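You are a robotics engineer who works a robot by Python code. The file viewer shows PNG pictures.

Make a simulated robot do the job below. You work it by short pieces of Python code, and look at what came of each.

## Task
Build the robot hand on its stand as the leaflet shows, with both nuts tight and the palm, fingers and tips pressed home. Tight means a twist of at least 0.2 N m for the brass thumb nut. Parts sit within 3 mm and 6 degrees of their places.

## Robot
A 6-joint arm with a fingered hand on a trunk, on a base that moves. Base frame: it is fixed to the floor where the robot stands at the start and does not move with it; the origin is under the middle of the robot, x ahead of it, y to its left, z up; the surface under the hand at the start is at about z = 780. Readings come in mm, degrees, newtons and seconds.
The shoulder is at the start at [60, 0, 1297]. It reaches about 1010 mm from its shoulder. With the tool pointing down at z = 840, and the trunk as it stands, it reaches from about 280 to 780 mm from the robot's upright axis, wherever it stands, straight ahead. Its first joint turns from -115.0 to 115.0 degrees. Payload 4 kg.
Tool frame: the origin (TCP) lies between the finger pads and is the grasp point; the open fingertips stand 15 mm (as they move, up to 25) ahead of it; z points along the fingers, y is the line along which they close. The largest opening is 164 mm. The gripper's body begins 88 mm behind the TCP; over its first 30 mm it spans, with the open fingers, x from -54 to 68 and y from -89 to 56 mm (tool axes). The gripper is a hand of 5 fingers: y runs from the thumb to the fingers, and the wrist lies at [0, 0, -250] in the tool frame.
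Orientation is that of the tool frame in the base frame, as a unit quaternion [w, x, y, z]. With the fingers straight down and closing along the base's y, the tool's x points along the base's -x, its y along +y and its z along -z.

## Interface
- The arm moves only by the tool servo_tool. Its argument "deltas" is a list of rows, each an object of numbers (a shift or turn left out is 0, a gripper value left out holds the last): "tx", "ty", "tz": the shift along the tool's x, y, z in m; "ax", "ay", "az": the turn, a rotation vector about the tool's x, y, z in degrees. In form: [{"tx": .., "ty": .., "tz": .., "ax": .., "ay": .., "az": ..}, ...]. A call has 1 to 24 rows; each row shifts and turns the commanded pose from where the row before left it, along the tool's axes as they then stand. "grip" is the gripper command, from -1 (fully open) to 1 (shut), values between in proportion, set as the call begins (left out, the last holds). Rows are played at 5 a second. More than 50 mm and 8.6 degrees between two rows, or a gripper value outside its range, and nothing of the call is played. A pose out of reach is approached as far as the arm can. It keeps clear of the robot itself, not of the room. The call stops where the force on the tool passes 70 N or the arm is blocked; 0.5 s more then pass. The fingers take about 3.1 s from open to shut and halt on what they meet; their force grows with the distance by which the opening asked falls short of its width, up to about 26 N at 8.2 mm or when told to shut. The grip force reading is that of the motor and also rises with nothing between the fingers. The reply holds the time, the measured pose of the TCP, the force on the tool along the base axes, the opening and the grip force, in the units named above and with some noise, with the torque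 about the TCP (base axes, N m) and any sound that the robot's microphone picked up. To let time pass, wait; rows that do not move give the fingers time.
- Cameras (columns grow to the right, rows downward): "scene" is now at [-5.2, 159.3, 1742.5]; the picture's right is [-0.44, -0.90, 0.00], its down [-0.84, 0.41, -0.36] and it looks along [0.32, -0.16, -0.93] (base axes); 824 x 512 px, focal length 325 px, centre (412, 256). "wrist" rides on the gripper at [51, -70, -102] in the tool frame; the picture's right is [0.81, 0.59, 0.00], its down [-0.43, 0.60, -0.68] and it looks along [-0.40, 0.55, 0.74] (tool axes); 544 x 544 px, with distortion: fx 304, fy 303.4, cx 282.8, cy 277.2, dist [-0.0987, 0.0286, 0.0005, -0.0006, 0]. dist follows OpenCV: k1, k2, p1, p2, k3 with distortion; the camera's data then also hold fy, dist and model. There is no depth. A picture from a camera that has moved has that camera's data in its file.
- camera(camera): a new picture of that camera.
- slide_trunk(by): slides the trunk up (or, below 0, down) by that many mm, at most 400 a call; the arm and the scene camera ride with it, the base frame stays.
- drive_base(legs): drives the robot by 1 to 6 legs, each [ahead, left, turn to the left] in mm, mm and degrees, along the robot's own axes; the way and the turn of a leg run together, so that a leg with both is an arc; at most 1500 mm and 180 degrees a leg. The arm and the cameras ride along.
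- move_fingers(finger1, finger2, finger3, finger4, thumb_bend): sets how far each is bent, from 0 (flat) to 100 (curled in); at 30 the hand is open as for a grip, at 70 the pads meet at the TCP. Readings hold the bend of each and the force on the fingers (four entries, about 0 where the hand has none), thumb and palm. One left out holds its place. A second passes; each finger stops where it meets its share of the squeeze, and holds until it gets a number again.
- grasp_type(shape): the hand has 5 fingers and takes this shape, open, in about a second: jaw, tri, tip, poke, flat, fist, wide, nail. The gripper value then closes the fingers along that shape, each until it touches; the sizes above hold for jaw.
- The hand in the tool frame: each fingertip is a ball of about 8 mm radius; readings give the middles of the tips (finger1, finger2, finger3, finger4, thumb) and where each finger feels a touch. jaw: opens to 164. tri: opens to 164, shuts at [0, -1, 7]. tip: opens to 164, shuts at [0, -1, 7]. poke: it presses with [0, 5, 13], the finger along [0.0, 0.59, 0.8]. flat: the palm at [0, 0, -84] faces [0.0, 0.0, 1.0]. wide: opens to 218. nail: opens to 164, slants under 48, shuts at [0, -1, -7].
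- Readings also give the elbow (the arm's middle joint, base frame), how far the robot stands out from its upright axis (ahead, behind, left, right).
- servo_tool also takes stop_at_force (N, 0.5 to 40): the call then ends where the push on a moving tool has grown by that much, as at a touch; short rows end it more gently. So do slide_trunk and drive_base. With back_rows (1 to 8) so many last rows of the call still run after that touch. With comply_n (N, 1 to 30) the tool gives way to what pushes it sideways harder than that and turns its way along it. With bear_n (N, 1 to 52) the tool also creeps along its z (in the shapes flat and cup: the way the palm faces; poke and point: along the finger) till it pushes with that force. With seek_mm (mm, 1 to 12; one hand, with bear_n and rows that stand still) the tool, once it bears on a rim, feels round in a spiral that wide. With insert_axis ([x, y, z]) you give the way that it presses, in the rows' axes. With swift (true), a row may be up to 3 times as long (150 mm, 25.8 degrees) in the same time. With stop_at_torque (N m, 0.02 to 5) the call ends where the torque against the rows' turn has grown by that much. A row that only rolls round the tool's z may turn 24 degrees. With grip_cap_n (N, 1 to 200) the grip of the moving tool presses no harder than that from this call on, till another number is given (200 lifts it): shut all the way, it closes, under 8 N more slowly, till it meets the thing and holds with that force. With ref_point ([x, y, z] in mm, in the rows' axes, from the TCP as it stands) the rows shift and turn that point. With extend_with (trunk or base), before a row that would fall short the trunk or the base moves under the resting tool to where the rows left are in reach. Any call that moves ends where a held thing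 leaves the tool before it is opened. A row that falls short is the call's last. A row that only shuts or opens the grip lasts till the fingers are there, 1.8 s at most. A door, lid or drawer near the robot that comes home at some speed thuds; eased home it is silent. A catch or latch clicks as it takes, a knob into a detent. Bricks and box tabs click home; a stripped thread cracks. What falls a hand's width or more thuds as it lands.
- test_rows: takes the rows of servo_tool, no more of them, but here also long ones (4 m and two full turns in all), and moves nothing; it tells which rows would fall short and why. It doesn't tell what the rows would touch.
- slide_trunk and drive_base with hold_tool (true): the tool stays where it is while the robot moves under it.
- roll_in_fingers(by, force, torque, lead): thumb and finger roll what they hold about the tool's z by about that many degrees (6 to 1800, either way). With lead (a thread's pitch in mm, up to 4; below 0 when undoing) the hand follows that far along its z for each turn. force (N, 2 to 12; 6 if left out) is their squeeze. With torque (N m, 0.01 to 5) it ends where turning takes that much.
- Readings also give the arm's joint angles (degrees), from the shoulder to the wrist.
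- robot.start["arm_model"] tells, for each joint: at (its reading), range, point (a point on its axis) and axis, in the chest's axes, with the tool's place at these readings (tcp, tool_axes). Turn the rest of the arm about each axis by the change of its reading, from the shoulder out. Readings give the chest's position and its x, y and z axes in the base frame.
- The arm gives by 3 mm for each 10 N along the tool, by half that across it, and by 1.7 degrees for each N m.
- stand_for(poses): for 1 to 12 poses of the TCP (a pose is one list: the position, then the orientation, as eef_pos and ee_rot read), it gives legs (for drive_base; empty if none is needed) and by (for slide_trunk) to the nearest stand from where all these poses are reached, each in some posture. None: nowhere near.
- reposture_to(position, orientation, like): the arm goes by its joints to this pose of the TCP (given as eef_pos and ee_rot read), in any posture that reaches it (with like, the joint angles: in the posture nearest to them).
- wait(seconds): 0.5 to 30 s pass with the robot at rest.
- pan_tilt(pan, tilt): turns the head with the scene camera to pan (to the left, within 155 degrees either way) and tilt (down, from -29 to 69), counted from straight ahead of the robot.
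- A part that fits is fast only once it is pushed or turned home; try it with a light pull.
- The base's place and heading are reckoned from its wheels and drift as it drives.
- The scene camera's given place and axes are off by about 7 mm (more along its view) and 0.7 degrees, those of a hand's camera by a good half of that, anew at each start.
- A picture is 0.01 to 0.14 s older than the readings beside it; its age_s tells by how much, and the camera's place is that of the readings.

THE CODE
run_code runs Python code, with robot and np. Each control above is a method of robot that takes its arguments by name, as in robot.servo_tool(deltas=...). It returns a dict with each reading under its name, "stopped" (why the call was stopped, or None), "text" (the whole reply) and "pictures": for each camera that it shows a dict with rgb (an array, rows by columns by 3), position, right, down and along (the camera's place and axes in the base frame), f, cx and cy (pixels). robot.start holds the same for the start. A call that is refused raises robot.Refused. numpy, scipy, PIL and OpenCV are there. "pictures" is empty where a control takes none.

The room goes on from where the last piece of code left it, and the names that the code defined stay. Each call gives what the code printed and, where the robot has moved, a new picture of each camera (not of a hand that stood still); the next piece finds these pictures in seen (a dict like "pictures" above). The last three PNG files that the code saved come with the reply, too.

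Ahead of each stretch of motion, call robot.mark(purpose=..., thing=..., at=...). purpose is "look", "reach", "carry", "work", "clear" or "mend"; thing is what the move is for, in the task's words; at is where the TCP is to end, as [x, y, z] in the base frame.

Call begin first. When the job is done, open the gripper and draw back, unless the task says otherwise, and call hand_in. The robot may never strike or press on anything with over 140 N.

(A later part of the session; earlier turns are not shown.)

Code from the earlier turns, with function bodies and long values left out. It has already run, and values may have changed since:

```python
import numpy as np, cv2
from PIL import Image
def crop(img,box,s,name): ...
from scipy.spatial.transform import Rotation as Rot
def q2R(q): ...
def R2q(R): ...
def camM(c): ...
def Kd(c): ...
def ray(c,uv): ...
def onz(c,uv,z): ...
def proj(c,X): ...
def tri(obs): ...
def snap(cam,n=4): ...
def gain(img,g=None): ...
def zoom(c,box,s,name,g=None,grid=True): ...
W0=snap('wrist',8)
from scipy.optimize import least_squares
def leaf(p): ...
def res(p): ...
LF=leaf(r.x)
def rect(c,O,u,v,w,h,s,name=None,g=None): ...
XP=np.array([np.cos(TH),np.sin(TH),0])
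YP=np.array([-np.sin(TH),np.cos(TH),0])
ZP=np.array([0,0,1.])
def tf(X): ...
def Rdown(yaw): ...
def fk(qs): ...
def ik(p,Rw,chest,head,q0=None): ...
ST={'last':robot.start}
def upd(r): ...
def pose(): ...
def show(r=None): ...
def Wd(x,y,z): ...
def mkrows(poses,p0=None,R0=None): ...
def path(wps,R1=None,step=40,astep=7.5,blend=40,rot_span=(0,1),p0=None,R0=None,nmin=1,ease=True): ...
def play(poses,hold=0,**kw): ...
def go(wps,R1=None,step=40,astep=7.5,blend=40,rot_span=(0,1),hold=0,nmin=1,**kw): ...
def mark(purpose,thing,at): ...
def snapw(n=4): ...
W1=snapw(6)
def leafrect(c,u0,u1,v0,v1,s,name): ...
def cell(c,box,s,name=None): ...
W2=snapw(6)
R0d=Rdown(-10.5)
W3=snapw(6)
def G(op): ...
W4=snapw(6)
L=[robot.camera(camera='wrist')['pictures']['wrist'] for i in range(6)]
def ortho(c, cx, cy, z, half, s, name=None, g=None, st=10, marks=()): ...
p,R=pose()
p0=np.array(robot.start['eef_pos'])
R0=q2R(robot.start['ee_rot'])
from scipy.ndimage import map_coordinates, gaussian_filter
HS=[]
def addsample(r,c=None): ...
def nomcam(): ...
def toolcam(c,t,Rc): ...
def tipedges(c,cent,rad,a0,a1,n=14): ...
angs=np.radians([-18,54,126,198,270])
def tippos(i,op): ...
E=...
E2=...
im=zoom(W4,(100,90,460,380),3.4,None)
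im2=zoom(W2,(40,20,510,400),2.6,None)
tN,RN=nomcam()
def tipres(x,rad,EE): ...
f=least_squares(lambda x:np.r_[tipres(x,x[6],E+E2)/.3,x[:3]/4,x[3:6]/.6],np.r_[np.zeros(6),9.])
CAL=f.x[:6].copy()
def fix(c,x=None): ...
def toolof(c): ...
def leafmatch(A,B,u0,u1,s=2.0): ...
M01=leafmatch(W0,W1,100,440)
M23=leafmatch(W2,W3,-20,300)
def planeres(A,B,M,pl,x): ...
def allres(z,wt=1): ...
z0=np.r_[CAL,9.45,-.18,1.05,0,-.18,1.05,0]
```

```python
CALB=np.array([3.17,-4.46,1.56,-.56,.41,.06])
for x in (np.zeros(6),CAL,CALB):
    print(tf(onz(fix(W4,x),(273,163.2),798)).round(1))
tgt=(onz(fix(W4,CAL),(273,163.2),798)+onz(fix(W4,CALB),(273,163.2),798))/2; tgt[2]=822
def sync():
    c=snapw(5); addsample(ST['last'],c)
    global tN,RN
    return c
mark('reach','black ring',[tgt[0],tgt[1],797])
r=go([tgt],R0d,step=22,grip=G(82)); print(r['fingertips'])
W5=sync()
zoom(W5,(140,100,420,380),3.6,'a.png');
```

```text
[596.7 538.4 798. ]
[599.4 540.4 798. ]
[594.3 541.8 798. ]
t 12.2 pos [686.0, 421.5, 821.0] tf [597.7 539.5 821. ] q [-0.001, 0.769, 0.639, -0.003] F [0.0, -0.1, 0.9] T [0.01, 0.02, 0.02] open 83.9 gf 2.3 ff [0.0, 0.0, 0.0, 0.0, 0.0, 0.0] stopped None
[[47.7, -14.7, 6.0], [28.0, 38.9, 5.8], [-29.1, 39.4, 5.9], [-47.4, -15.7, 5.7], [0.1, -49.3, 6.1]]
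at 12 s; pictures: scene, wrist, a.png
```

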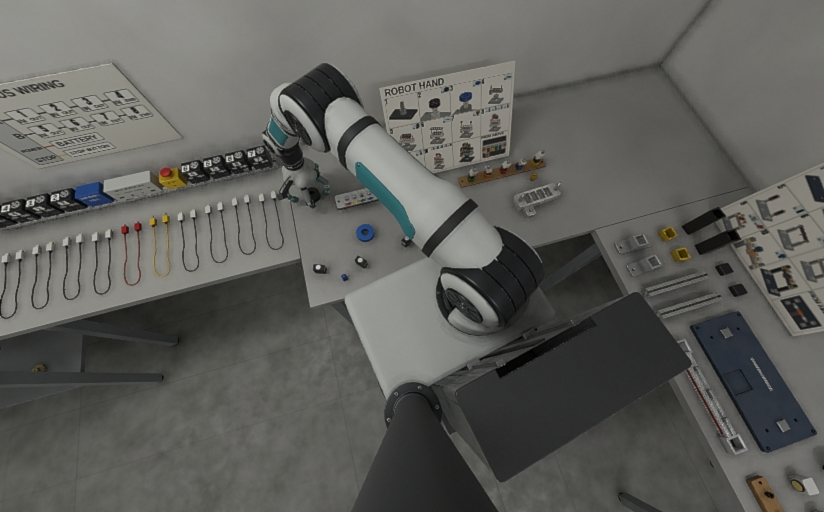

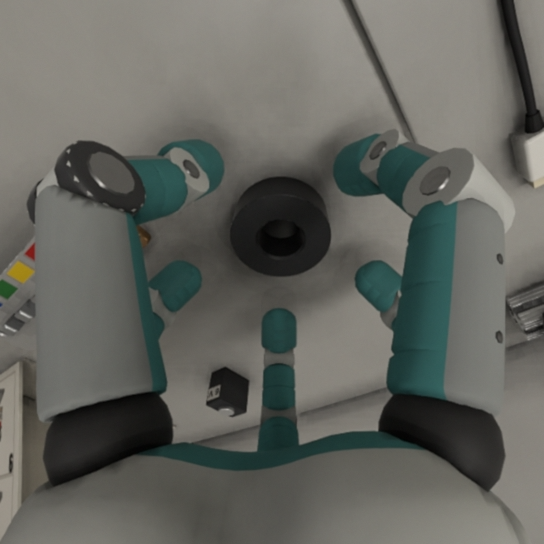

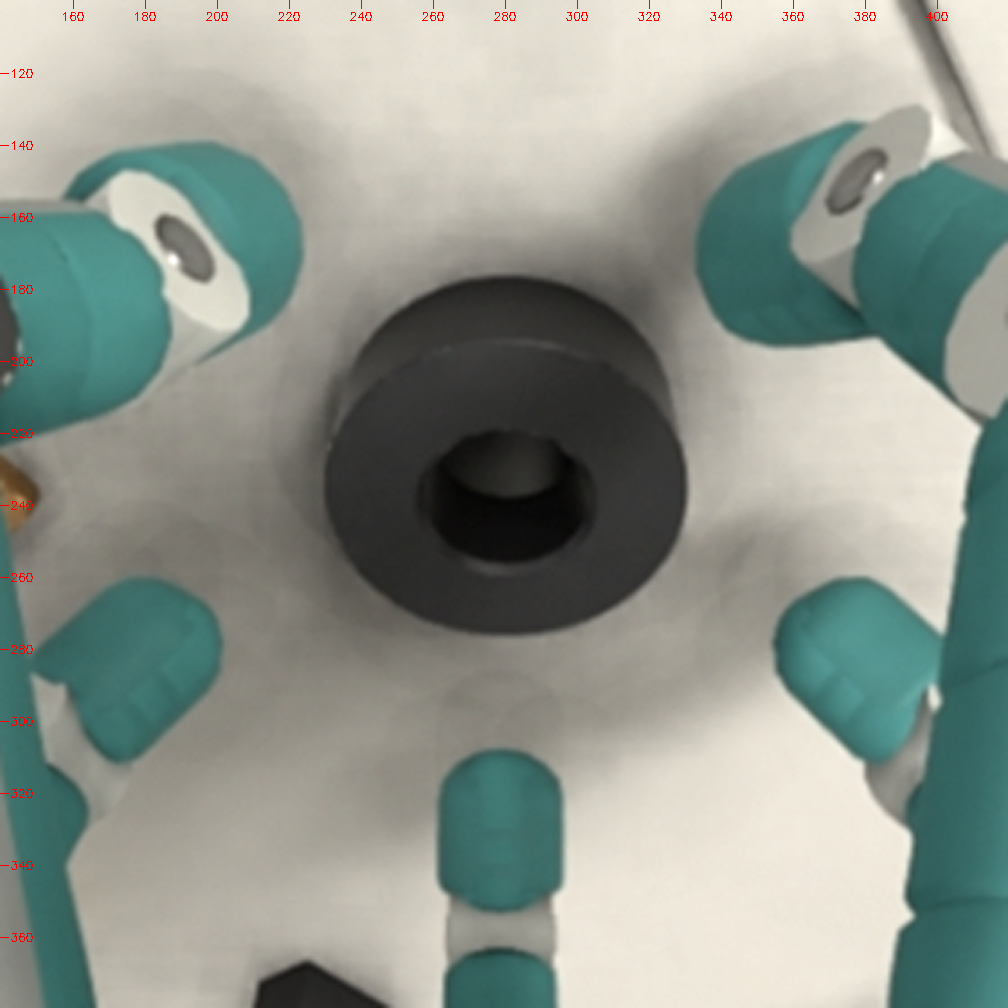

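```python
def edgesearch(c,X,T,rng=3.,pol=0,ch=None,minc=1.0):
    # X: 3D pts, T: 3D tangents -> measured image points, normals, strength
    uv=proj(c,X); t=proj(c,X+T*.3)-uv; t/=np.linalg.norm(t,axis=1,keepdims=True)+1e-12; n=np.c_[t[:,1],-t[:,0]]
    if '_f' not in c: c['_f']=np.stack([gaussian_filter(c['rgb'][...,k].astype(float),.6) for k in range(3)],2)
    s=np.arange(-rng-1,rng+1.01,.1); prof=np.zeros((len(X),len(s),3))
    for o in(-1,0,1):
        Q=uv[:,None,:]+s[None,:,None]*n[:,None,:]+o*t[:,None,:]
        for k in range(3): prof[...,k]+=map_coordinates(c['_f'][...,k],[Q[...,1],Q[...,0]],order=1,mode='nearest')/3
    g=gaussian_filter(np.gradient(prof,.1,axis=1),(0,3,0))
    m=np.sqrt((g**2).mean(2)) if pol==0 else np.clip(pol*g.mean(2),0,None)
    m=m[:,10:-10]; s=s[10:-10]; i=m.argmax(1); st=m[np.arange(len(X)),i]
    ok=(i>0)&(i<len(s)-1)&(st>minc)&(uv.min(1)>2)&(uv.max(1)<max(c['rgb'].shape[:2])-3)
    return uv+s[i][:,None]*n,n,ok,st
def fingermask(c,dil=5):
    f=c['rgb'].astype(float); teal=((f[...,1]-f[...,0])>.25*f[...,1])&((f[...,2]-f[...,0])>.2*f[...,1])&(f[...,1]>25)&(f[...,2]<1.15*f[...,1])
    return cv2.dilate(cv2.morphologyEx(teal.astype(np.uint8),cv2.MORPH_OPEN,np.ones((3,3))),np.ones((2*dil+1,2*dil+1)))>0
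def edgefit(model,p0,cams,rngs=(5,3,2,1.5),prior=None,name=None,s=4,minc=1.0,pad=25,masks=None,verbose=True):
    # model(p,c,p_vis)-> X,T (visibility decided from p_vis)
    p=np.array(p0,float); p0=p.copy()
    for rng in rngs:
        pv=p.copy(); obs=[]
        for k,c in enumerate(cams):
            X,T=model(pv,c,pv); m,n,ok,st=edgesearch(c,X,T,rng,minc=minc)
            if '_m' not in c: c['_m']=fingermask(c,3)
            ii=np.clip(np.round(m).astype(int),0,np.array(c['rgb'].shape[1::-1])-1); ok&=~c['_m'][ii[:,1],ii[:,0]]
            if masks and masks[k] is not None: ok&=masks[k](m)
            obs.append((m,n,ok))
        def res(p):
            o=[((proj(c,model(p,c,pv)[0])-m)*n).sum(1)[ok] for c,(m,n,ok) in zip(cams,obs)]
            return np.concatenate(o)
        full=(lambda p:np.r_[res(p),(p-p0)/np.array(prior)]) if prior is not None else res
        r=least_squares(full,p,loss='soft_l1',f_scale=.4); p=r.x
    e=res(p)
    if verbose: print('fit',p.round(2),'rms',np.sqrt(np.mean(e**2)).round(2),'med',np.median(abs(e)).round(2),'n',len(e))
    if name:
        ims=[]
        for c,(m,n,ok) in zip(cams,obs):
            uv=proj(c,model(p,c,p)[0]); H,Wi=c['rgb'].shape[:2]
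            x0,y0=np.clip(uv.min(0)-pad,0,Wi-10).astype(int); x1,y1=np.clip(uv.max(0)+pad,10,[Wi,H]).astype(int)
            ss=min(s*2,700/max(x1-x0,y1-y0)) if len(cams)>1 else min(s*2.5,1000/max(x1-x0,y1-y0))
            im=zoom(c,(x0,y0,x1,y1),ss,None)
            for (u,v) in uv: cv2.circle(im,(int((u-x0+.5)*ss),int((v-y0+.5)*ss)),1,(255,0,255),-1)
            for (u,v) in m[ok]: cv2.circle(im,(int((u-x0+.5)*ss),int((v-y0+.5)*ss)),1,(0,255,0),-1)
            ims.append(im)
        hcat(ims,name)
    edgefit.obs=obs
    return p
def hcat(ims,name):
    H=max(i.shape[0] for i in ims); Image.fromarray(np.hstack([np.pad(i,((0,H-i.shape[0]),(0,4),(0,0))) for i in ims])).save(name)
def arc(cx,cy,z,r,a0,a1,n):
    a=np.radians(np.linspace(a0,a1,n)); C=Wd(cx,cy,z)
    return C+r*(np.outer(np.cos(a),XP)+np.outer(np.sin(a),YP)), np.outer(-np.sin(a),XP)+np.outer(np.cos(a),YP)
def cat(L): return np.vstack([l[0] for l in L]),np.vstack([l[1] for l in L])
def camaz_(c,x,y):
    d=tf(c['position']); return np.degrees(np.arctan2(d[1]-y,d[0]-x))
def cylmodel(p,c,pv):
    x,y,zt,zb,r=p; a=camaz_(c,pv[0],pv[1])
    return cat([arc(x,y,zt,r,a+85,a+275,40),arc(x,y,zb,r,a-60,a+60,26)])
for x in (CAL,CALB):
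    pr=edgefit(cylmodel,[597,540,799,780,25],[fix(W4,x),fix(W5,x)],name='a.png')
print(toolof(W4)[0],toolof(W5)[0],tf(toolof(W5)[0]))
```

```text
fit [600.34 539.69 797.62 779.73  25.59] rms 0.17 med 0.1 n 132
fit [595.98 540.67 795.78 777.32  25.66] rms 0.24 med 0.2 n 132
[697.92869724 417.35080672 886.17621836] [685.79223994 423.41268406 822.23731543] [597.14775251 541.29830875 822.23731543]
at 12 s; pictures: a.png
```

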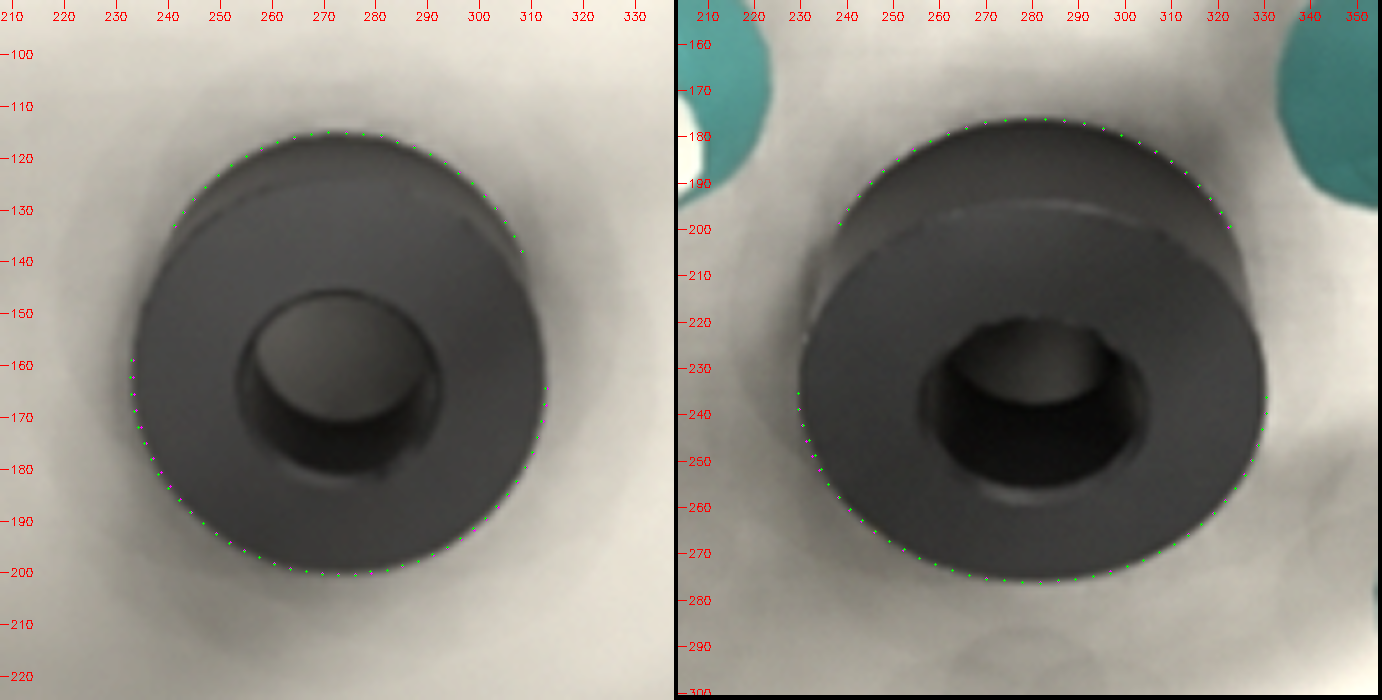

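```python
HS.pop()
def pose():
    c=robot.camera(camera='wrist')['pictures']['wrist']; return toolof(c)
def sync(n=5): return fix(snapw(n))
def still(n=1,**kw):
    r=upd(robot.servo_tool(deltas=[dict(tx=0.)]*n,**kw)); show(r); return r
def sample():
    c=robot.camera(camera='wrist')['pictures']['wrist']; addsample(ST['last'],c); print('sample',HS[-1][0].round(1))
go([Wd(600.3,539.7,796.5)],R0d,step=12,grip=G(70))
r=still(1,grip=1,grip_cap_n=14); print(r['text']); sample()
W6=sync(); print(tf(toolof(W6)[0]))
```

```text
t 13.3 pos [688.2, 420.5, 795.6] tf [600.  538.9 795.6] q [-0.002, 0.769, 0.639, 0.0] F [0.5, -0.1, 0.8] T [-0.02, 0.02, 0.02] open 70.1 gf 0.0 ff [0.0, 0.0, 0.0, 0.6, 0.0, 0.1] stopped None
t 14.8 pos [688.2, 420.4, 795.3] tf [600.1 538.8 795.3] q [-0.002, 0.769, 0.639, 0.0] F [0.6, 0.8, 0.4] T [-0.01, -0.03, -0.03] open 48.7 gf 14.0 ff [5.6, 4.4, 3.6, 4.8, 4.6, 0.0] stopped None
time: 14.8
eef_pos: [688.2, 420.4, 795.3]
ee_rot: [-0.002, 0.769, 0.639, 0.0]
ft_force: [0.6, 0.8, 0.4]
mean force: [0.07, -0.02, 1.17]
torque: [-0.01, -0.03, -0.03]
opening: 48.7
gripper_force: 14.0
shape: jaw
bend: [59.0, 59.0, 59.0, 58.0, 58.0]
finger forces: [5.6, 4.4, 3.6, 4.8, 4.6, 0.0]
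fingertips: [[30.3, -9.4, 6.9], [17.8, 24.6, 5.4], [-18.8, 26.3, 6.1], [-29.9, -9.7, 7.3], [0.4, -32.3, 6.4]]
touch: [[25.4, -9.0, 7.3], [15.2, 20.3, 6.3], [-15.4, 20.6, 6.4], [-25.0, -8.7, 6.4], [0.3, -26.3, 6.0]]
joint angles: [-19.1, 76.2, 0.0, 66.0, 0.6, 37.7, 29.2]
elbow: [419.3, 325.6, 1343.4]
joints allow a turn about the tool's z of: [140.0, -200.0]
trunk travel left (down, up): [-825.0, 165.0]
robot x, y, heading: [27.5, 209.8, 0.1]
stands out: [727.0, 321.0, 308.0, 308.0]
chest position: [34.0, 213.0, 1296.7]
chest axes: [[1.0, 0.0009, -0.0021], [-0.0009, 1.0, -0.0017], [0.0021, 0.0017, 1.0]]
head pan, tilt: [-26.0, 68.8]
sample [  52.5  -70.1 -103. ]
[600.55484116 540.87951644 797.19316097]
at 15 s; pictures: scene, wrist
```

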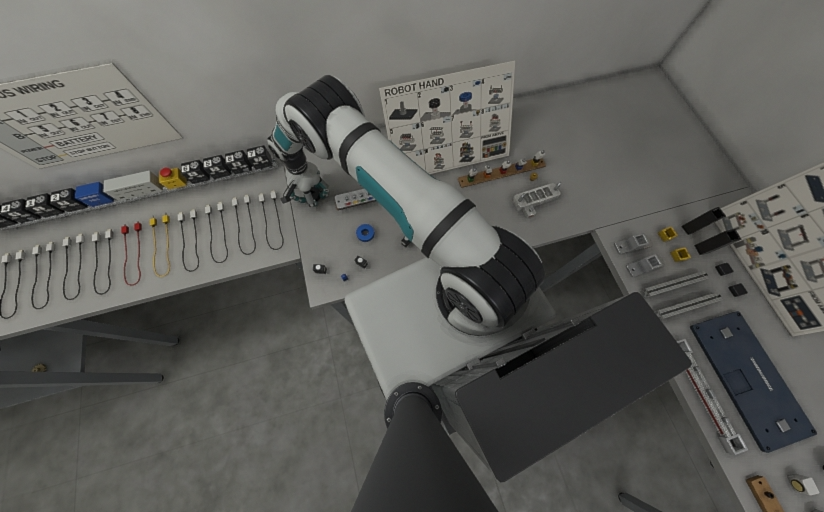

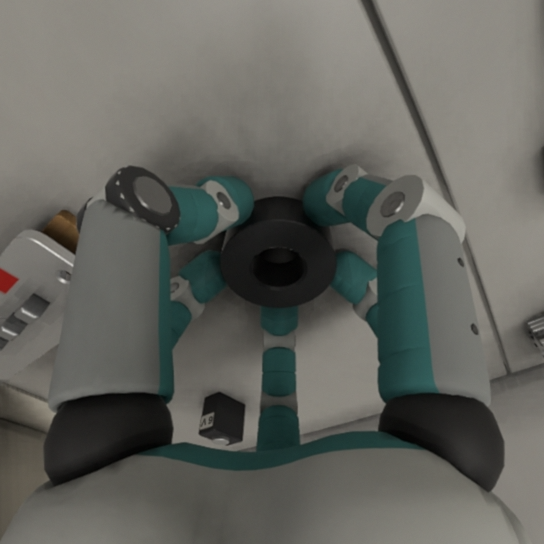

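```python
a=robot.camera(camera='wrist')['pictures']['wrist']; b=robot.camera(camera='wrist')['pictures']['wrist']
print('img diff',np.abs(a['rgb'].astype(float)-b['rgb']).mean(), a['position'],a['along'],a['age_s'],b['age_s'])
for i in range(2):
    r=upd(robot.wait(seconds=0.5)); c=robot.camera(camera='wrist')['pictures']['wrist']
    print(r['eef_pos'],r['ee_rot'],r['joint angles'],r['chest position'],c['position'],c['along'],toolof(c)[0].round(1))
def held_cyl(p,c,pv):
    x,y,zt,zb,r=p; a=camaz_(c,pv[0],pv[1])
    return cat([arc(x,y,zt,r,a+150,a+210,14),arc(x,y,zt,r,a+112,a+135,6),arc(x,y,zt,r,a+225,a+248,6),arc(x,y,zb,r,a-25,a+25,14)])
pr=edgefit(held_cyl,[600.3,539.7,797.62,779.73,25.59],[W6],name='a.png',prior=[5,5,.05,1,.02])
pc,Rc=fk(r['joint angles']); print(np.array(r['chest position'])+np.array(r['chest axes']).T@pc)
```

```text
img diff 1.012818086793541 [629.2 484.5 898.6] [ 0.4634 -0.4893 -0.7388] 0.026 0.026
[687.3, 419.6, 795.1] [-0.002, 0.769, 0.64, 0.0] [-19.1, 76.2, 0.0, 66.0, 0.6, 37.6, 29.2] [34.0, 213.0, 1296.7] [629.1 484.5 898.3] [ 0.4634 -0.4892 -0.7389] [689.  422.4 796.9]
[687.4, 419.6, 795.2] [-0.002, 0.769, 0.64, 0.001] [-19.1, 76.2, 0.0, 66.0, 0.6, 37.6, 29.2] [34.0, 213.0, 1296.7] [629.2 484.5 898.3] [ 0.4636 -0.4891 -0.7388] [689.1 422.4 796.9]
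fit [601.55 539.65 797.62 779.34  25.59] rms 0.16 med 0.11 n 25
[687.83465213 420.90334061 796.59065603]
at 16 s; pictures: scene, wrist, a.png
```

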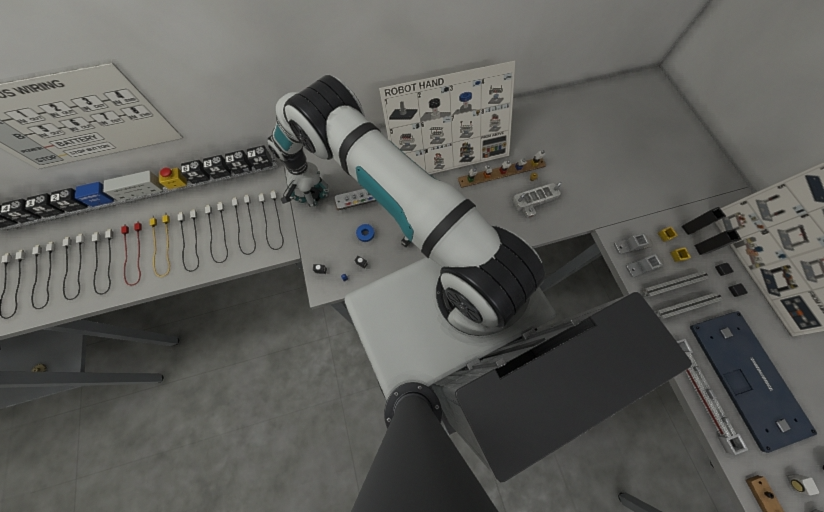

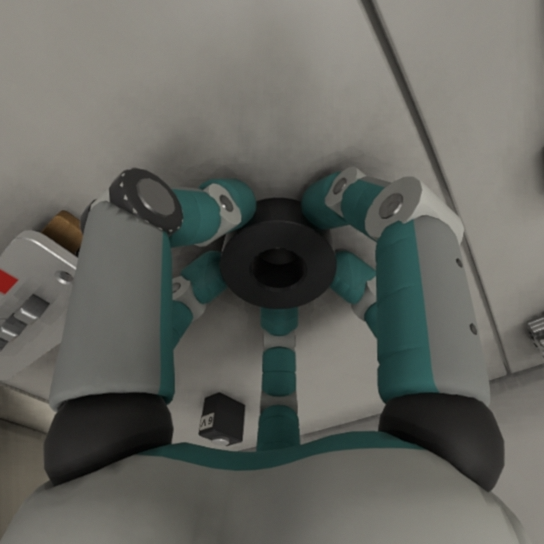

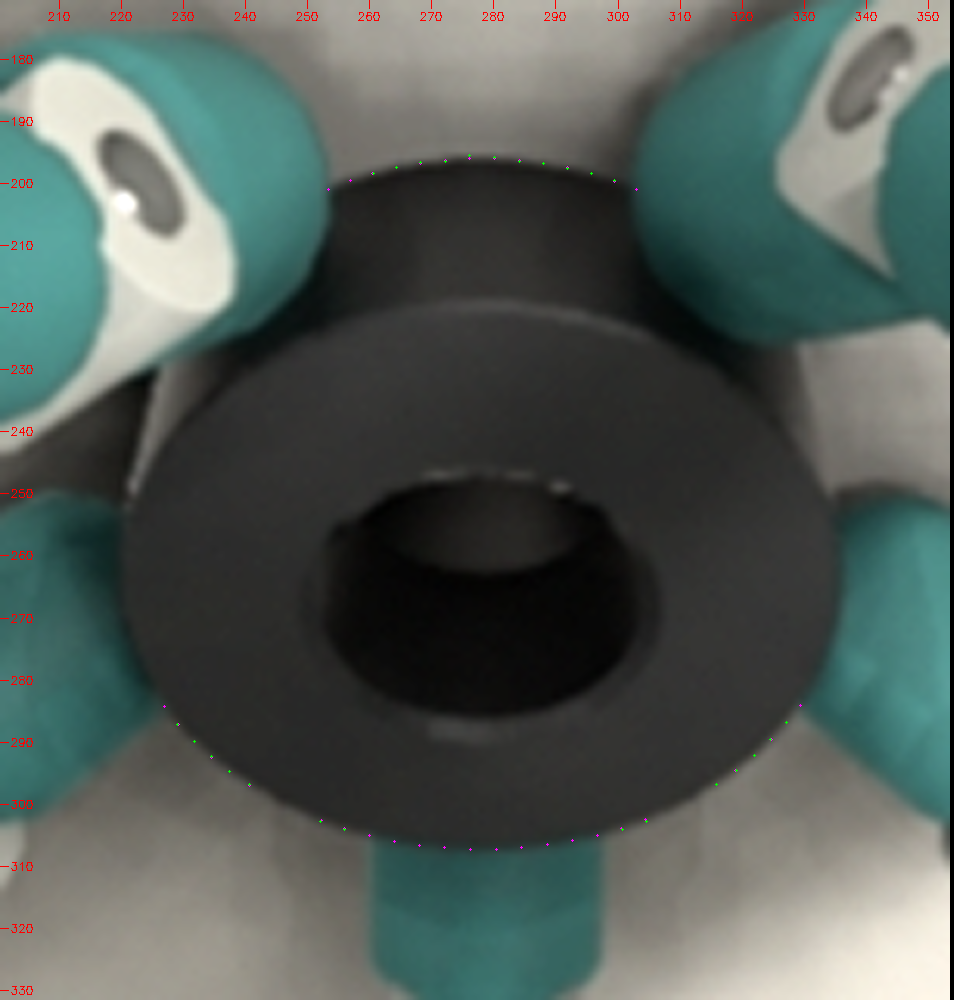

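```python
tN_old=tN.copy(); tN=np.array([51.1,-70.3,-101.9]); CAL[:3]+=tN_old-tN; print(CAL)
W3=fix(W3); W4=fix(W4); W5=fix(W5); W6=fix(W6); W0f=fix(W0)
ortho(W3,455,140,790,(70,90),5,'a.png')
print('screws',[tf(onz(W3,uv,790)).round(1) for uv in[(176,31),(250,126),(156,203)]])
print('W0 screws',[tf(onz(W0f,uv,790)).round(1) for uv in[(359,267.5),(410,250.5),(376,312)]])
for uv3,uv0 in [((250,126),(376,312)),((156,203),(359,267.5))]:
    X,e=tri([(W3,uv3),(W0f,uv0)]); print(tf(X).round(1),e)
zoom(W3,(100,90,200,190),9,'b.png'); zoom(W0,(340,235,430,325),9,'c.png');
```

```text
[-0.38993416 -0.16703233  0.76757129 -0.2667037   0.82531188  0.07920035]
screws [array([387.8, 202.2, 790. ]), array([471.2, 202.6, 790. ]), array([471.6,  80. , 790. ])]
W0 screws [array([465.4,  77.4, 790. ]), array([381.9,  77.9, 790. ]), array([465.7, 201.1, 790. ])]
[468.4 202.4 789.6] [array([-2.2, -2.7]), array([-1.3,  0.7])]
[468.6  79.2 788.8] [array([-2.5, -2.3]), array([-1.8,  0.9])]
at 16 s; pictures: a.png, b.png, c.png
```

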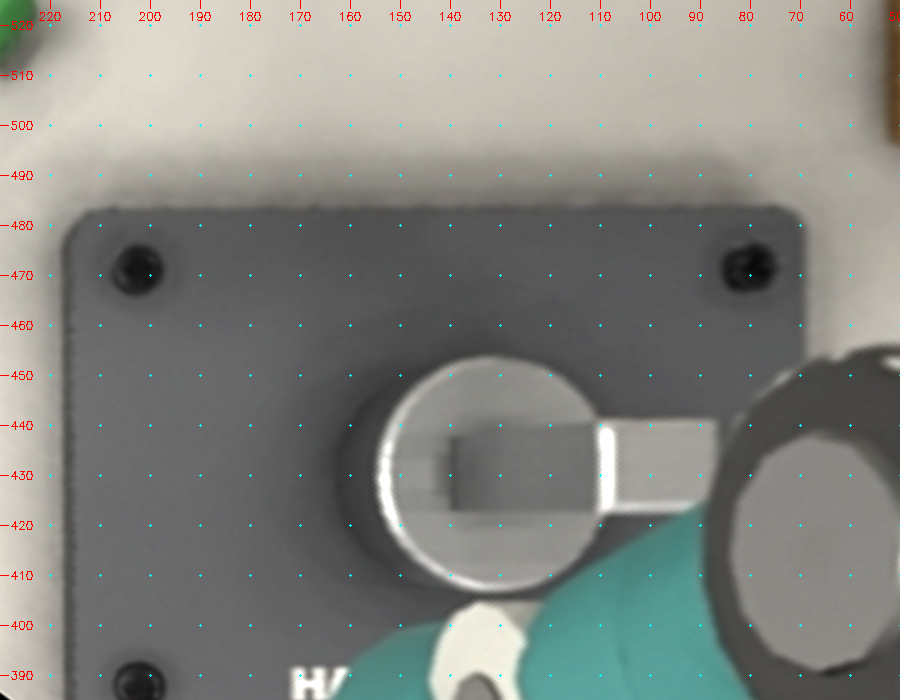

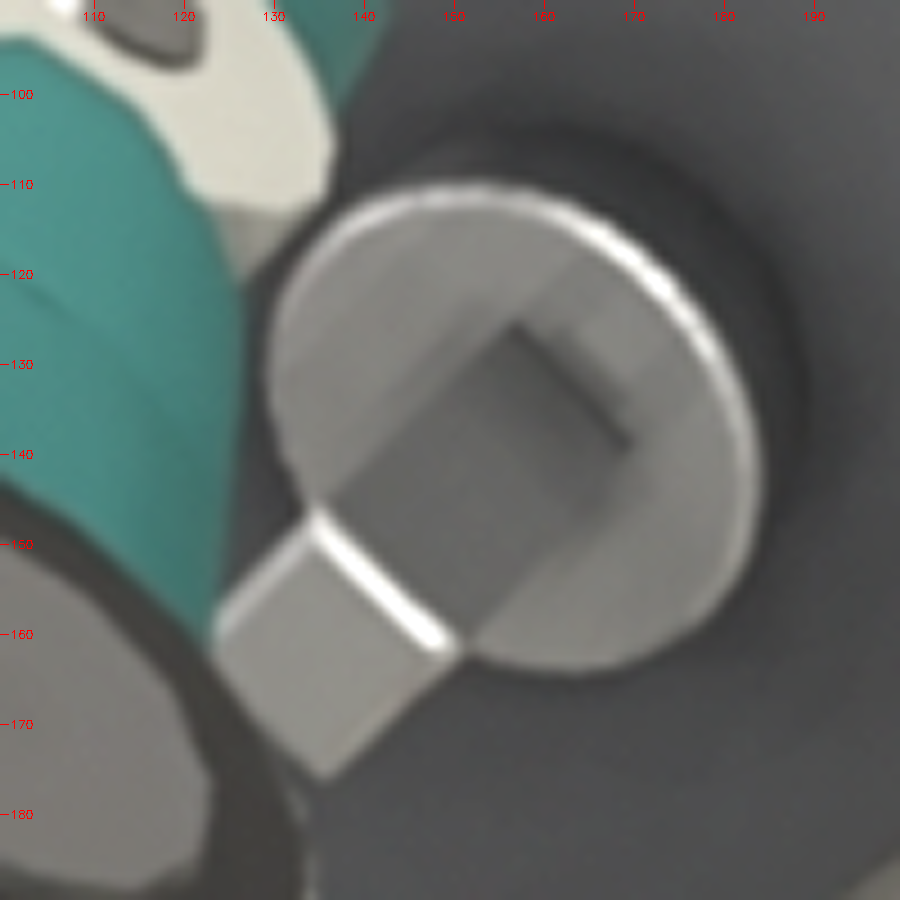

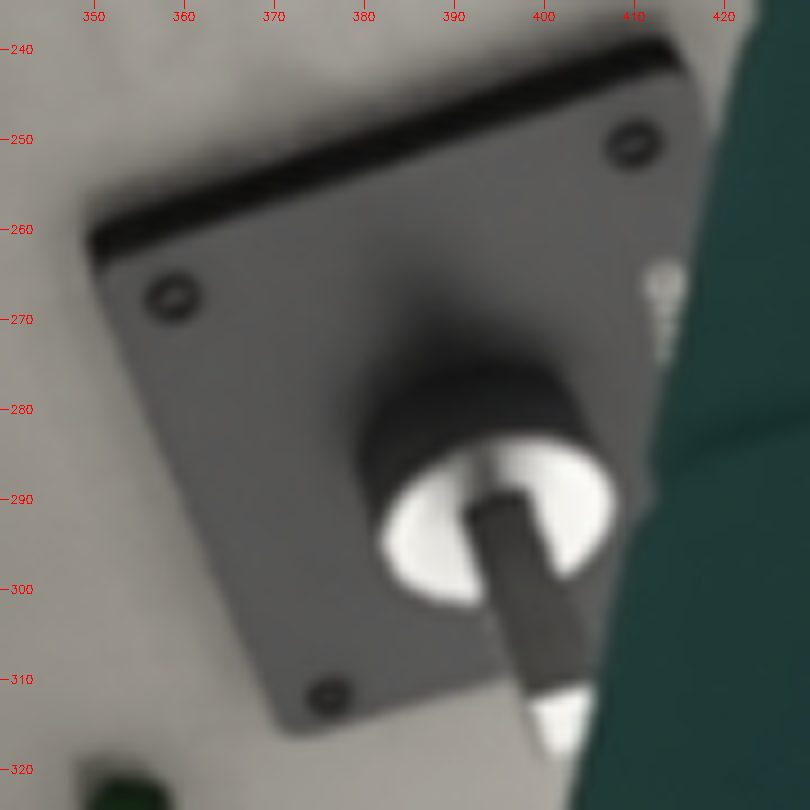

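```python
SC=np.array([429.6,141.2])
p,R=pose(); 
mark('carry','black ring',Wd(SC[0],SC[1],828))
r=go([p+ZP*70,Wd(500,300,925),Wd(SC[0],SC[1],920)],R0d,blend=70); sample()
W7=sync(); print(tf(toolof(W7)[0]))
zoom(W7,(180,60,380,330),4,'a.png');
```

```text
t 19.7 pos [448.7, 58.6, 919.3] tf [430.5 139.4 919.3] q [0.002, 0.766, 0.643, 0.001] F [0.2, 0.3, -1.1] T [0.02, 0.05, 0.01] open 47.4 gf 13.8 ff [12.8, 13.6, 12.5, 13.6, 13.0, 0.1] stopped None
sample [  51.6  -70.1 -101.4]
[430.5827509  139.455421   918.85419822]
at 20 s; pictures: scene, wrist, a.png
```

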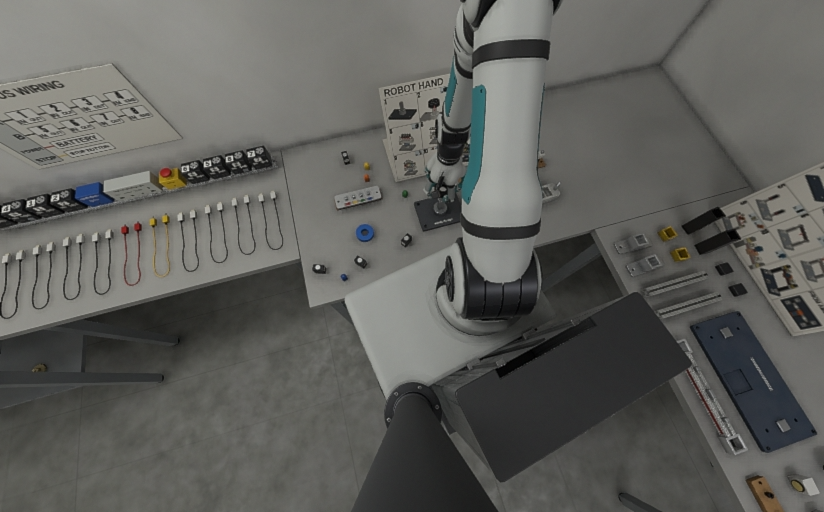

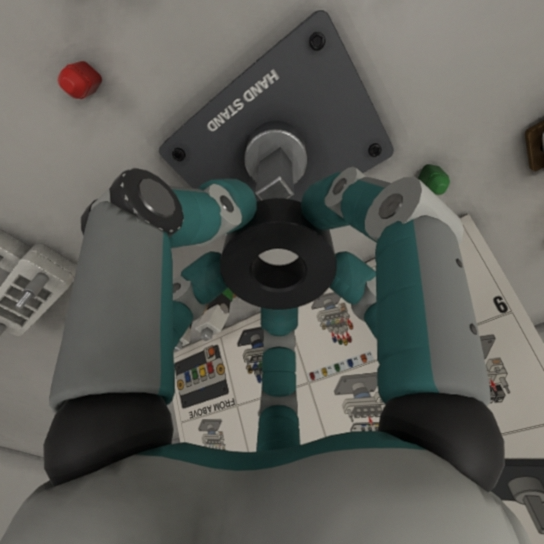

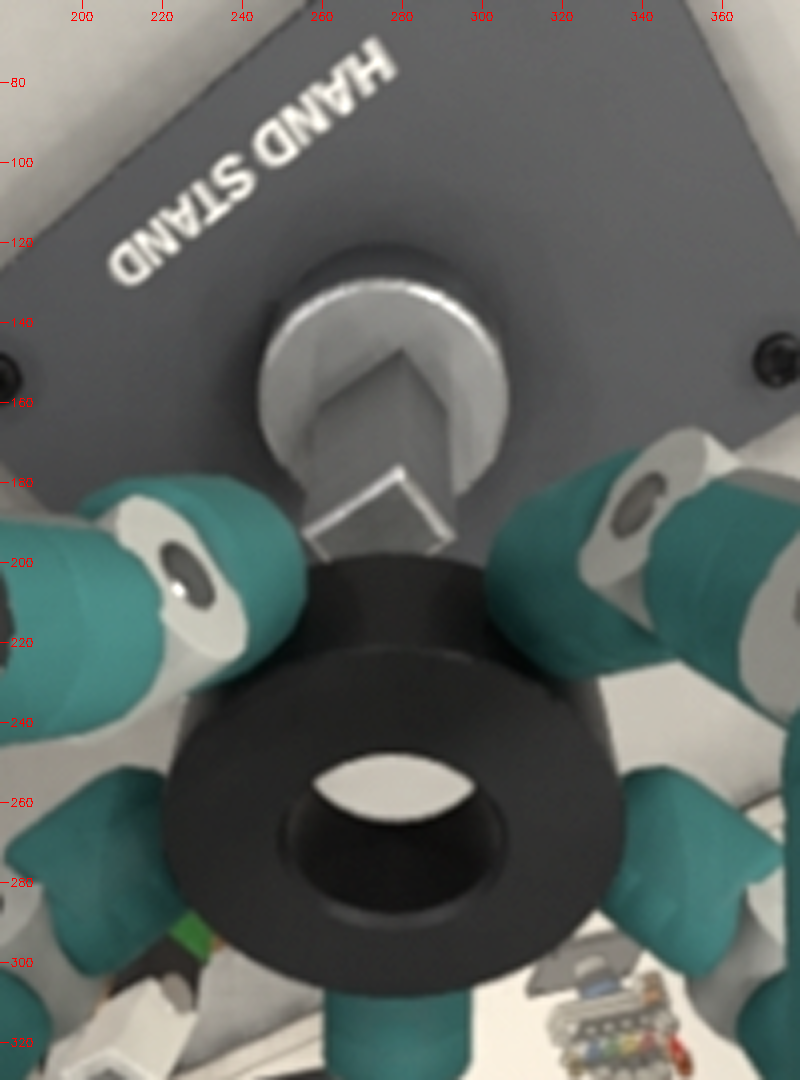

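```python
def blob(c,uv,r=7,dark=True):
    f=c['rgb'].astype(float).mean(2); uv=np.array(uv,float)
    for it in range(4):
        yy,xx=np.mgrid[int(uv[1])-r-3:int(uv[1])+r+4,int(uv[0])-r-3:int(uv[0])+r+4]; d=np.hypot(xx-uv[0],yy-uv[1]); sub=f[yy,xx]
        bg=np.median(sub[(d>r)&(d<r+2.5)]); w=(bg-sub) if dark else (sub-bg); t=np.percentile(w[d<r*.6],50)
        w=np.clip(w/t*2-.4,0,1)*(d<=r); uv=np.array([(w*xx).sum(),(w*yy).sum()])/w.sum()
    return uv
SCR={'FL':[(W3,blob(W3,(176,31),11)),(W7,blob(W7,(317,41),13))],'BL':[(W3,blob(W3,(250,126),9)),(W7,blob(W7,(374.5,150),9))]}
for k,o in SCR.items():
    X,e=tri(o); print(k,tf(X).round(1),e,[u.round(1) for c,u in o])
print('FR',tf(onz(W7,blob(W7,(179,154),9),790)).round(1))
def seg(A,B,n,m=.12):
    t=np.linspace(m,1-m,n)[:,None]; d=(B-A)/np.linalg.norm(B-A); return A+(B-A)*t,np.tile(d,(n,1))
def loc(x,y,yaw,a,b,z):
    c,s=np.cos(np.radians(yaw)),np.sin(np.radians(yaw)); return Wd(x+c*a-s*b,y+s*a+c*b,z)
def standmodel(p,c,pv):
    x,y,yaw,zb,rb,zt,a,b=p; az=camaz_(c,pv[0],pv[1]); P=lambda i,j,z:loc(x,y,yaw,i*a/2,j*b/2,z)
    if c is W3: L=[arc(x,y,zb,rb,az-120,az+120,40),seg(P(1,1,zt),P(1,-1,zt),8),seg(P(1,-1,zt),P(0,-1,zt),4),seg(P(-1,1,zt),P(-1,0,zt),4),seg(P(1,1,zb),P(-1,1,zb),6)]
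    else: L=[arc(x,y,zb,rb,az-125,az+125,40),seg(P(1,1,zb),P(-1,1,zb),6),seg(P(-1,1,zb),P(-1,-1,zb),6),seg(P(1,1,zb),P(1,1,zt),10),seg(P(-1,-1,zb),P(-1,-1,zt),10),seg(P(1,1,zt),P(1,0,zt),4),seg(P(-1,-1,zt),P(0,-1,zt),4)]
    return cat(L)
ps_=edgefit(standmodel,[429.6,141.2,0,811,21.5,858,14,17],[W3,W7],name='a.png',rngs=(4,3,2,1.5))
p,R=toolof(W7); t=tf(p)
pr=edgefit(held_cyl,[t[0]+1,t[1]-1.2,t[2]+1.3,t[2]-16.7,25.59],[W7],name='b.png',prior=[5,5,2,2,.02]); print(pr[:4]-t[[0,1,2,2]])
```

```text
FL [386.3 200.4 781.3] [array([-0.1, -0.9]), array([-0.1,  1. ])] [array([175.9,  31.2]), array([316. ,  41.4])]
BL [471.9 201.1 783.9] [array([ 0. , -0.3]), array([-0.1,  0.4])] [array([249.7, 126. ]), array([374. , 149.8])]
FR [385.4  77.7 790. ]
fit [429.74 136.88   0.88 801.48  22.65 851.54  14.31  18.53] rms 0.35 med 0.2 n 132
fit [431.91 137.98 920.18 901.92  25.59] rms 0.16 med 0.13 n 23
[  1.32717039  -1.47595933   1.32527677 -16.93410055]
at 20 s; pictures: a.png, b.png
```

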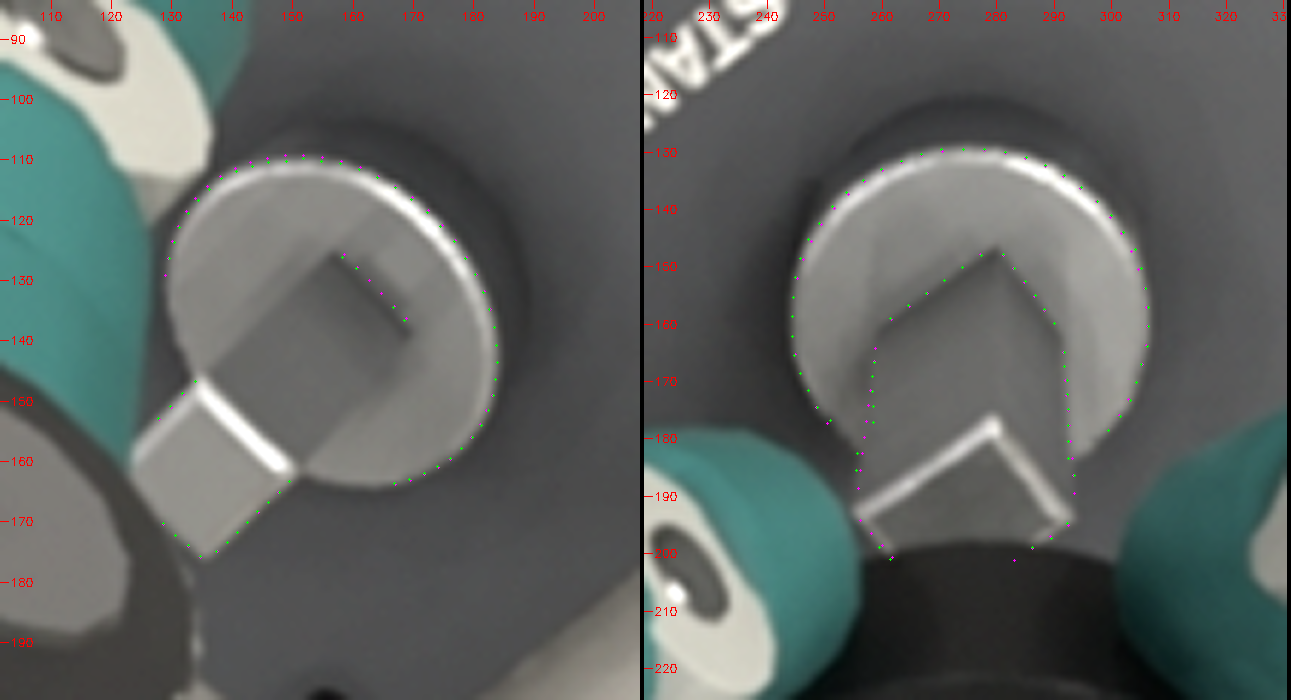

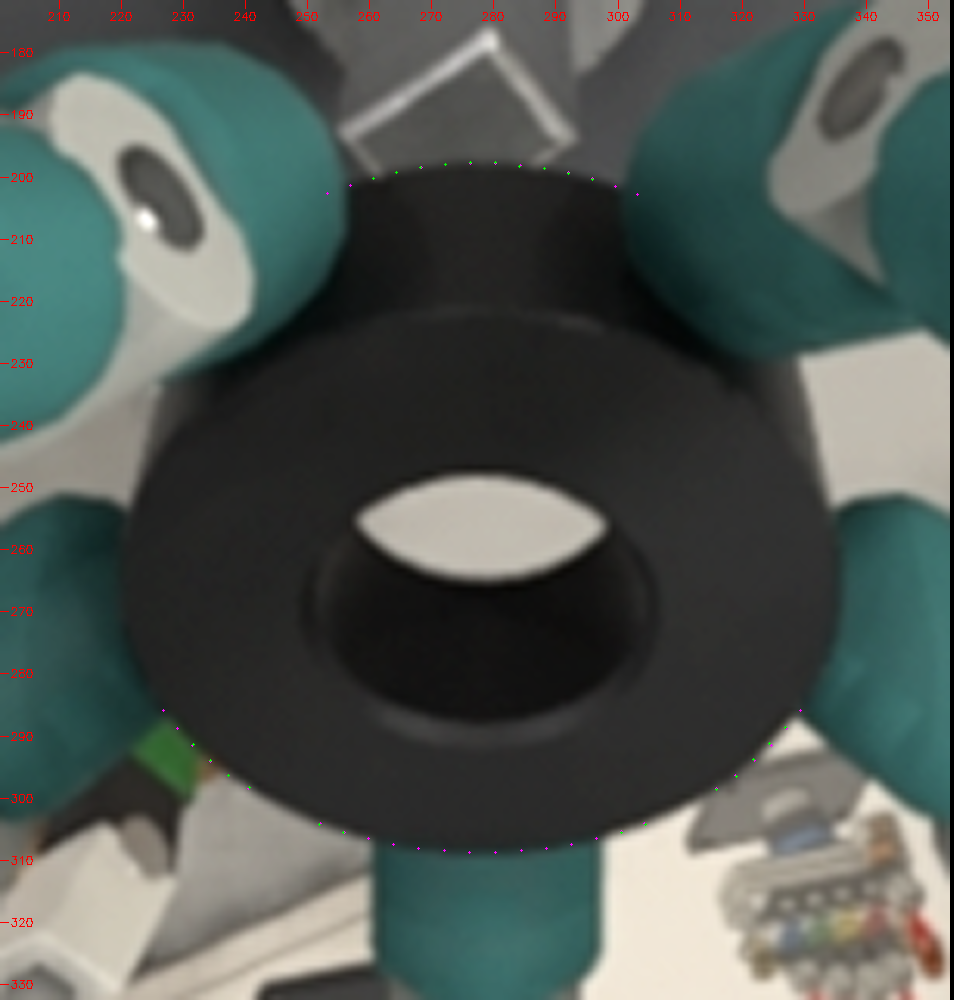

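```python
TERMS={}
def add_edge(name,model,p,cams,prior=None,sig=.6):
    obs=edgefit.obs; pv=np.array(p).copy(); c0=list(cams)
    def f(q,fx):
        o=[((proj(fx(c),model(q,c,pv)[0])-m)*n).sum(1)[ok]/sig for c,(m,n,ok) in zip(c0,obs)]
        if prior: o.append(np.atleast_1d(prior(q)))
        return np.concatenate(o)
    TERMS[name]=(f,pv.copy(),c0)
def add_pts(name,obs,prior=None,sig=.4):
    X,_=tri(obs)
    def f(q,fx):
        o=[(proj(fx(c),q)-uv)/sig for c,uv in obs]
        if prior: o.append(np.atleast_1d(prior(q)))
        return np.concatenate(o)
    TERMS[name]=(f,X,[c for c,u in obs])
def add_plane(name,pairs,sig=1.2):
    def f(q,fx):
        o=[]
        for A,B,M in pairs:
            a,b=fx(A),fx(B); n=np.array([np.cos(q[0])*np.sin(q[1]),np.sin(q[0])*np.sin(q[1]),-np.cos(q[1])])
            r=ray(b,M[1]); X=b['position']+r*((q[2]-n@(b['position']-Wd(670,40,910)))/(r@n))[:,None]
            o.append((proj(a,X)-M[0]).ravel()/sig)
        return np.concatenate(o)
    TERMS[name]=(f,np.array([-.19,1.047,-17.]),[c for A,B,M in pairs for c in(A,B)])
def BA(names=None,tipsig=3.,extra=None,psig=(.25,.04),verbose=True):
    names=names or list(TERMS); cams=[]
    for n in names:
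        for c in TERMS[n][2]:
            if not any(c is d for d in cams): cams.append(c)
    z0=[CAL,[9.45],np.zeros(6*len(cams))]+[TERMS[n][1] for n in names]; off=np.cumsum([0]+[len(a) for a in z0]); z0=np.concatenate(z0)
    def res(z):
        d=z[7:off[3]].reshape(-1,6); cache={id(c):fix(c,z[:6]+d[i]) for i,c in enumerate(cams)}
        fx=lambda c:cache[id(c)]
        o=[TERMS[n][0](z[off[3+i]:off[4+i]],fx) for i,n in enumerate(names)]
        res.parts=o
        o=o+[tipres(z[:6],z[6],E+E2)/tipsig,z[:3]/4,z[3:6]/.6,(d[:,:3]/psig[0]).ravel(),(d[:,3:]/psig[1]).ravel()]
        if extra: o.append(extra(z[:6]))
        return np.concatenate(o)
    r=least_squares(res,z0,loss='soft_l1',f_scale=2.); z=r.x; res(z)
    sd=np.sqrt(np.diag(np.linalg.inv(r.jac.T@r.jac)))
    print('CAL',z[:7].round(2),'sd',sd[:6].round(2),'tip rms',tipres(z[:6],z[6],E+E2).std().round(2))
    out={}
    for i,n in enumerate(names):
        q=z[off[3+i]:off[4+i]]; out[n]=q
        if verbose: print(' ',n,(tf(q) if len(q)==3 and q[2]>500 else q).round(2),'rms',np.sqrt(np.mean(res.parts[i]**2)).round(2))
    if verbose: print('  pose corr',np.abs(z[7:off[3]].reshape(-1,6)).max(0).round(2))
    return z[:6],out
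ps_=edgefit(standmodel,ps_,[W3,W7],rngs=(2,1.5)); add_edge('stand',standmodel,ps_,[W3,W7])
pr=edgefit(cylmodel,[600.3,539.7,797.6,779.7,25.6],[W4,W5]); add_edge('ring',cylmodel,pr,[W4,W5])
for k,o in SCR.items(): add_pts(k,o)
M37=leafmatch(W3,W7,-20,330)
add_plane('leaf0',[(W0,W1,M01)]); add_plane('leaf1',[(W2,W3,M23),(W3,W7,M37)])
x1,o1=BA(tipsig=100); x2,o2=BA(tipsig=3); x3,o3=BA(tipsig=1)
```

```text
fit [4.2974e+02 1.3690e+02 7.5000e-01 8.0150e+02 2.2650e+01 8.5155e+02
 1.4320e+01 1.8490e+01] rms 0.35 med 0.2 n 131
fit [599.99 538.93 796.72 778.83  25.59] rms 0.17 med 0.1 n 132
283 126 [-3.29539414 -4.54570068]
CAL [ 4.11 -2.39  0.24 -0.4   0.11 -0.09 10.9 ] sd [1.13 0.77 1.36 0.1  0.14 0.13] tip rms 1.93
  stand [4.2510e+02 1.4026e+02 5.5000e-01 8.0675e+02 2.2240e+01 8.5581e+02
 1.4150e+01 1.7980e+01] rms 0.44
  ring [597.06 540.99 796.76 778.41  25.68] rms 0.21
  FL [382.62 202.55 785.62] rms 0.09
  BL [467.35 202.69 786.76] rms 0.28
  leaf0 [ -0.2    1.05 -16.4 ] rms 0.17
  leaf1 [ -0.19   1.04 -18.15] rms 0.25
  pose corr [0.17 0.49 0.41 0.02 0.04 0.02]
CAL [ 1.97 -0.86 -1.12 -0.36  0.23 -0.19  9.4 ] sd [0.55 0.49 0.77 0.1  0.11 0.12] tip rms 0.9
  stand [4.2687e+02 1.3894e+02 7.1000e-01 8.0944e+02 2.2120e+01 8.5829e+02
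 1.4070e+01 1.7890e+01] rms 0.44
  ring [598.67 539.16 798.06 779.75  25.68] rms 0.22
  FL [384.41 200.8  788.44] rms 0.08
  BL [468.7  201.21 789.63] rms 0.29
  leaf0 [ -0.19   1.05 -19.89] rms 0.16
  leaf1 [ -0.19   1.05 -18.74] rms 0.25
  pose corr [0.17 0.85 0.5  0.02 0.09 0.02]
CAL [ 1.19  0.32  0.27 -0.34  0.24 -0.26  9.37] sd [0.28 0.28 0.42 0.09 0.1  0.09] tip rms 0.39
  stand [4.2822e+02 1.3836e+02 7.6000e-01 8.0869e+02 2.2080e+01 8.5743e+02
 1.4050e+01 1.7840e+01] rms 0.44
  ring [599.74 538.37 796.65 778.36  25.68] rms 0.21
  FL [385.76 200.02 787.73] rms 0.03
  BL [469.88 200.54 788.86] rms 0.29
  leaf0 [ -0.19   1.05 -20.72] rms 0.19
  leaf1 [ -0.19   1.05 -17.41] rms 0.25
  pose corr [0.25 1.16 0.59 0.06 0.12 0.02]
at 20 s; pictures: none, as the robot has not moved
```

```python
print(ST['last']['fingertips'],ST['last'].get('touch'))
CAL=(x2+x3)/2
W7=fix(W7); t=tf(toolof(W7)[0])
pr=edgefit(held_cyl,[t[0]+1,t[1]-1.2,t[2]+1.3,t[2]-16.7,25.68],[W7],prior=[5,5,2,2,.02]); print(pr[:4]-t[[0,1,2,2]])
r=go([Wd(427.4,138.9,882)],R0d,step=14); sample(); print(r['fingertips'],r.get('touch'))
W8=sync(); print(tf(toolof(W8)[0]))
zoom(W8,(200,120,360,330),5,'a.png');
```

```text
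[[28.1, -9.8, 6.1], [16.9, 24.5, 6.0], [-18.5, 24.3, 5.4], [-30.1, -8.8, 5.8], [0.4, -31.2, 5.9]] [[24.2, -8.2, 5.5], [14.9, 21.7, 6.5], [-15.2, 21.1, 6.1], [-24.9, -8.1, 6.2], [-0.8, -25.5, 6.1]]
fit [431.65 138.04 920.75 901.76  25.68] rms 0.16 med 0.1 n 22
[  1.0712548   -1.41562738   1.89154131 -17.08965852]
t 20.7 pos [445.5, 57.3, 881.4] tf [427.6 137.5 881.4] q [-0.001, 0.769, 0.639, 0.004] F [-0.9, 0.9, -0.3] T [-0.01, 0.0, 0.0] open 46.9 gf 14.3 ff [13.1, 13.8, 12.5, 14.1, 12.8, 0.0] stopped None
sample [  52.2  -70.  -100.3]
[[29.4, -8.1, 7.2], [16.9, 24.5, 6.0], [-19.0, 24.6, 5.5], [-30.1, -8.8, 5.8], [0.4, -31.2, 5.9]] [[23.8, -7.9, 7.6], [13.8, 20.1, 5.2], [-16.8, 21.1, 6.0], [-25.3, -8.6, 6.7], [0.7, -24.4, 6.3]]
[428.00370108 138.47744683 879.91506321]
at 21 s; pictures: scene, wrist, a.png
```

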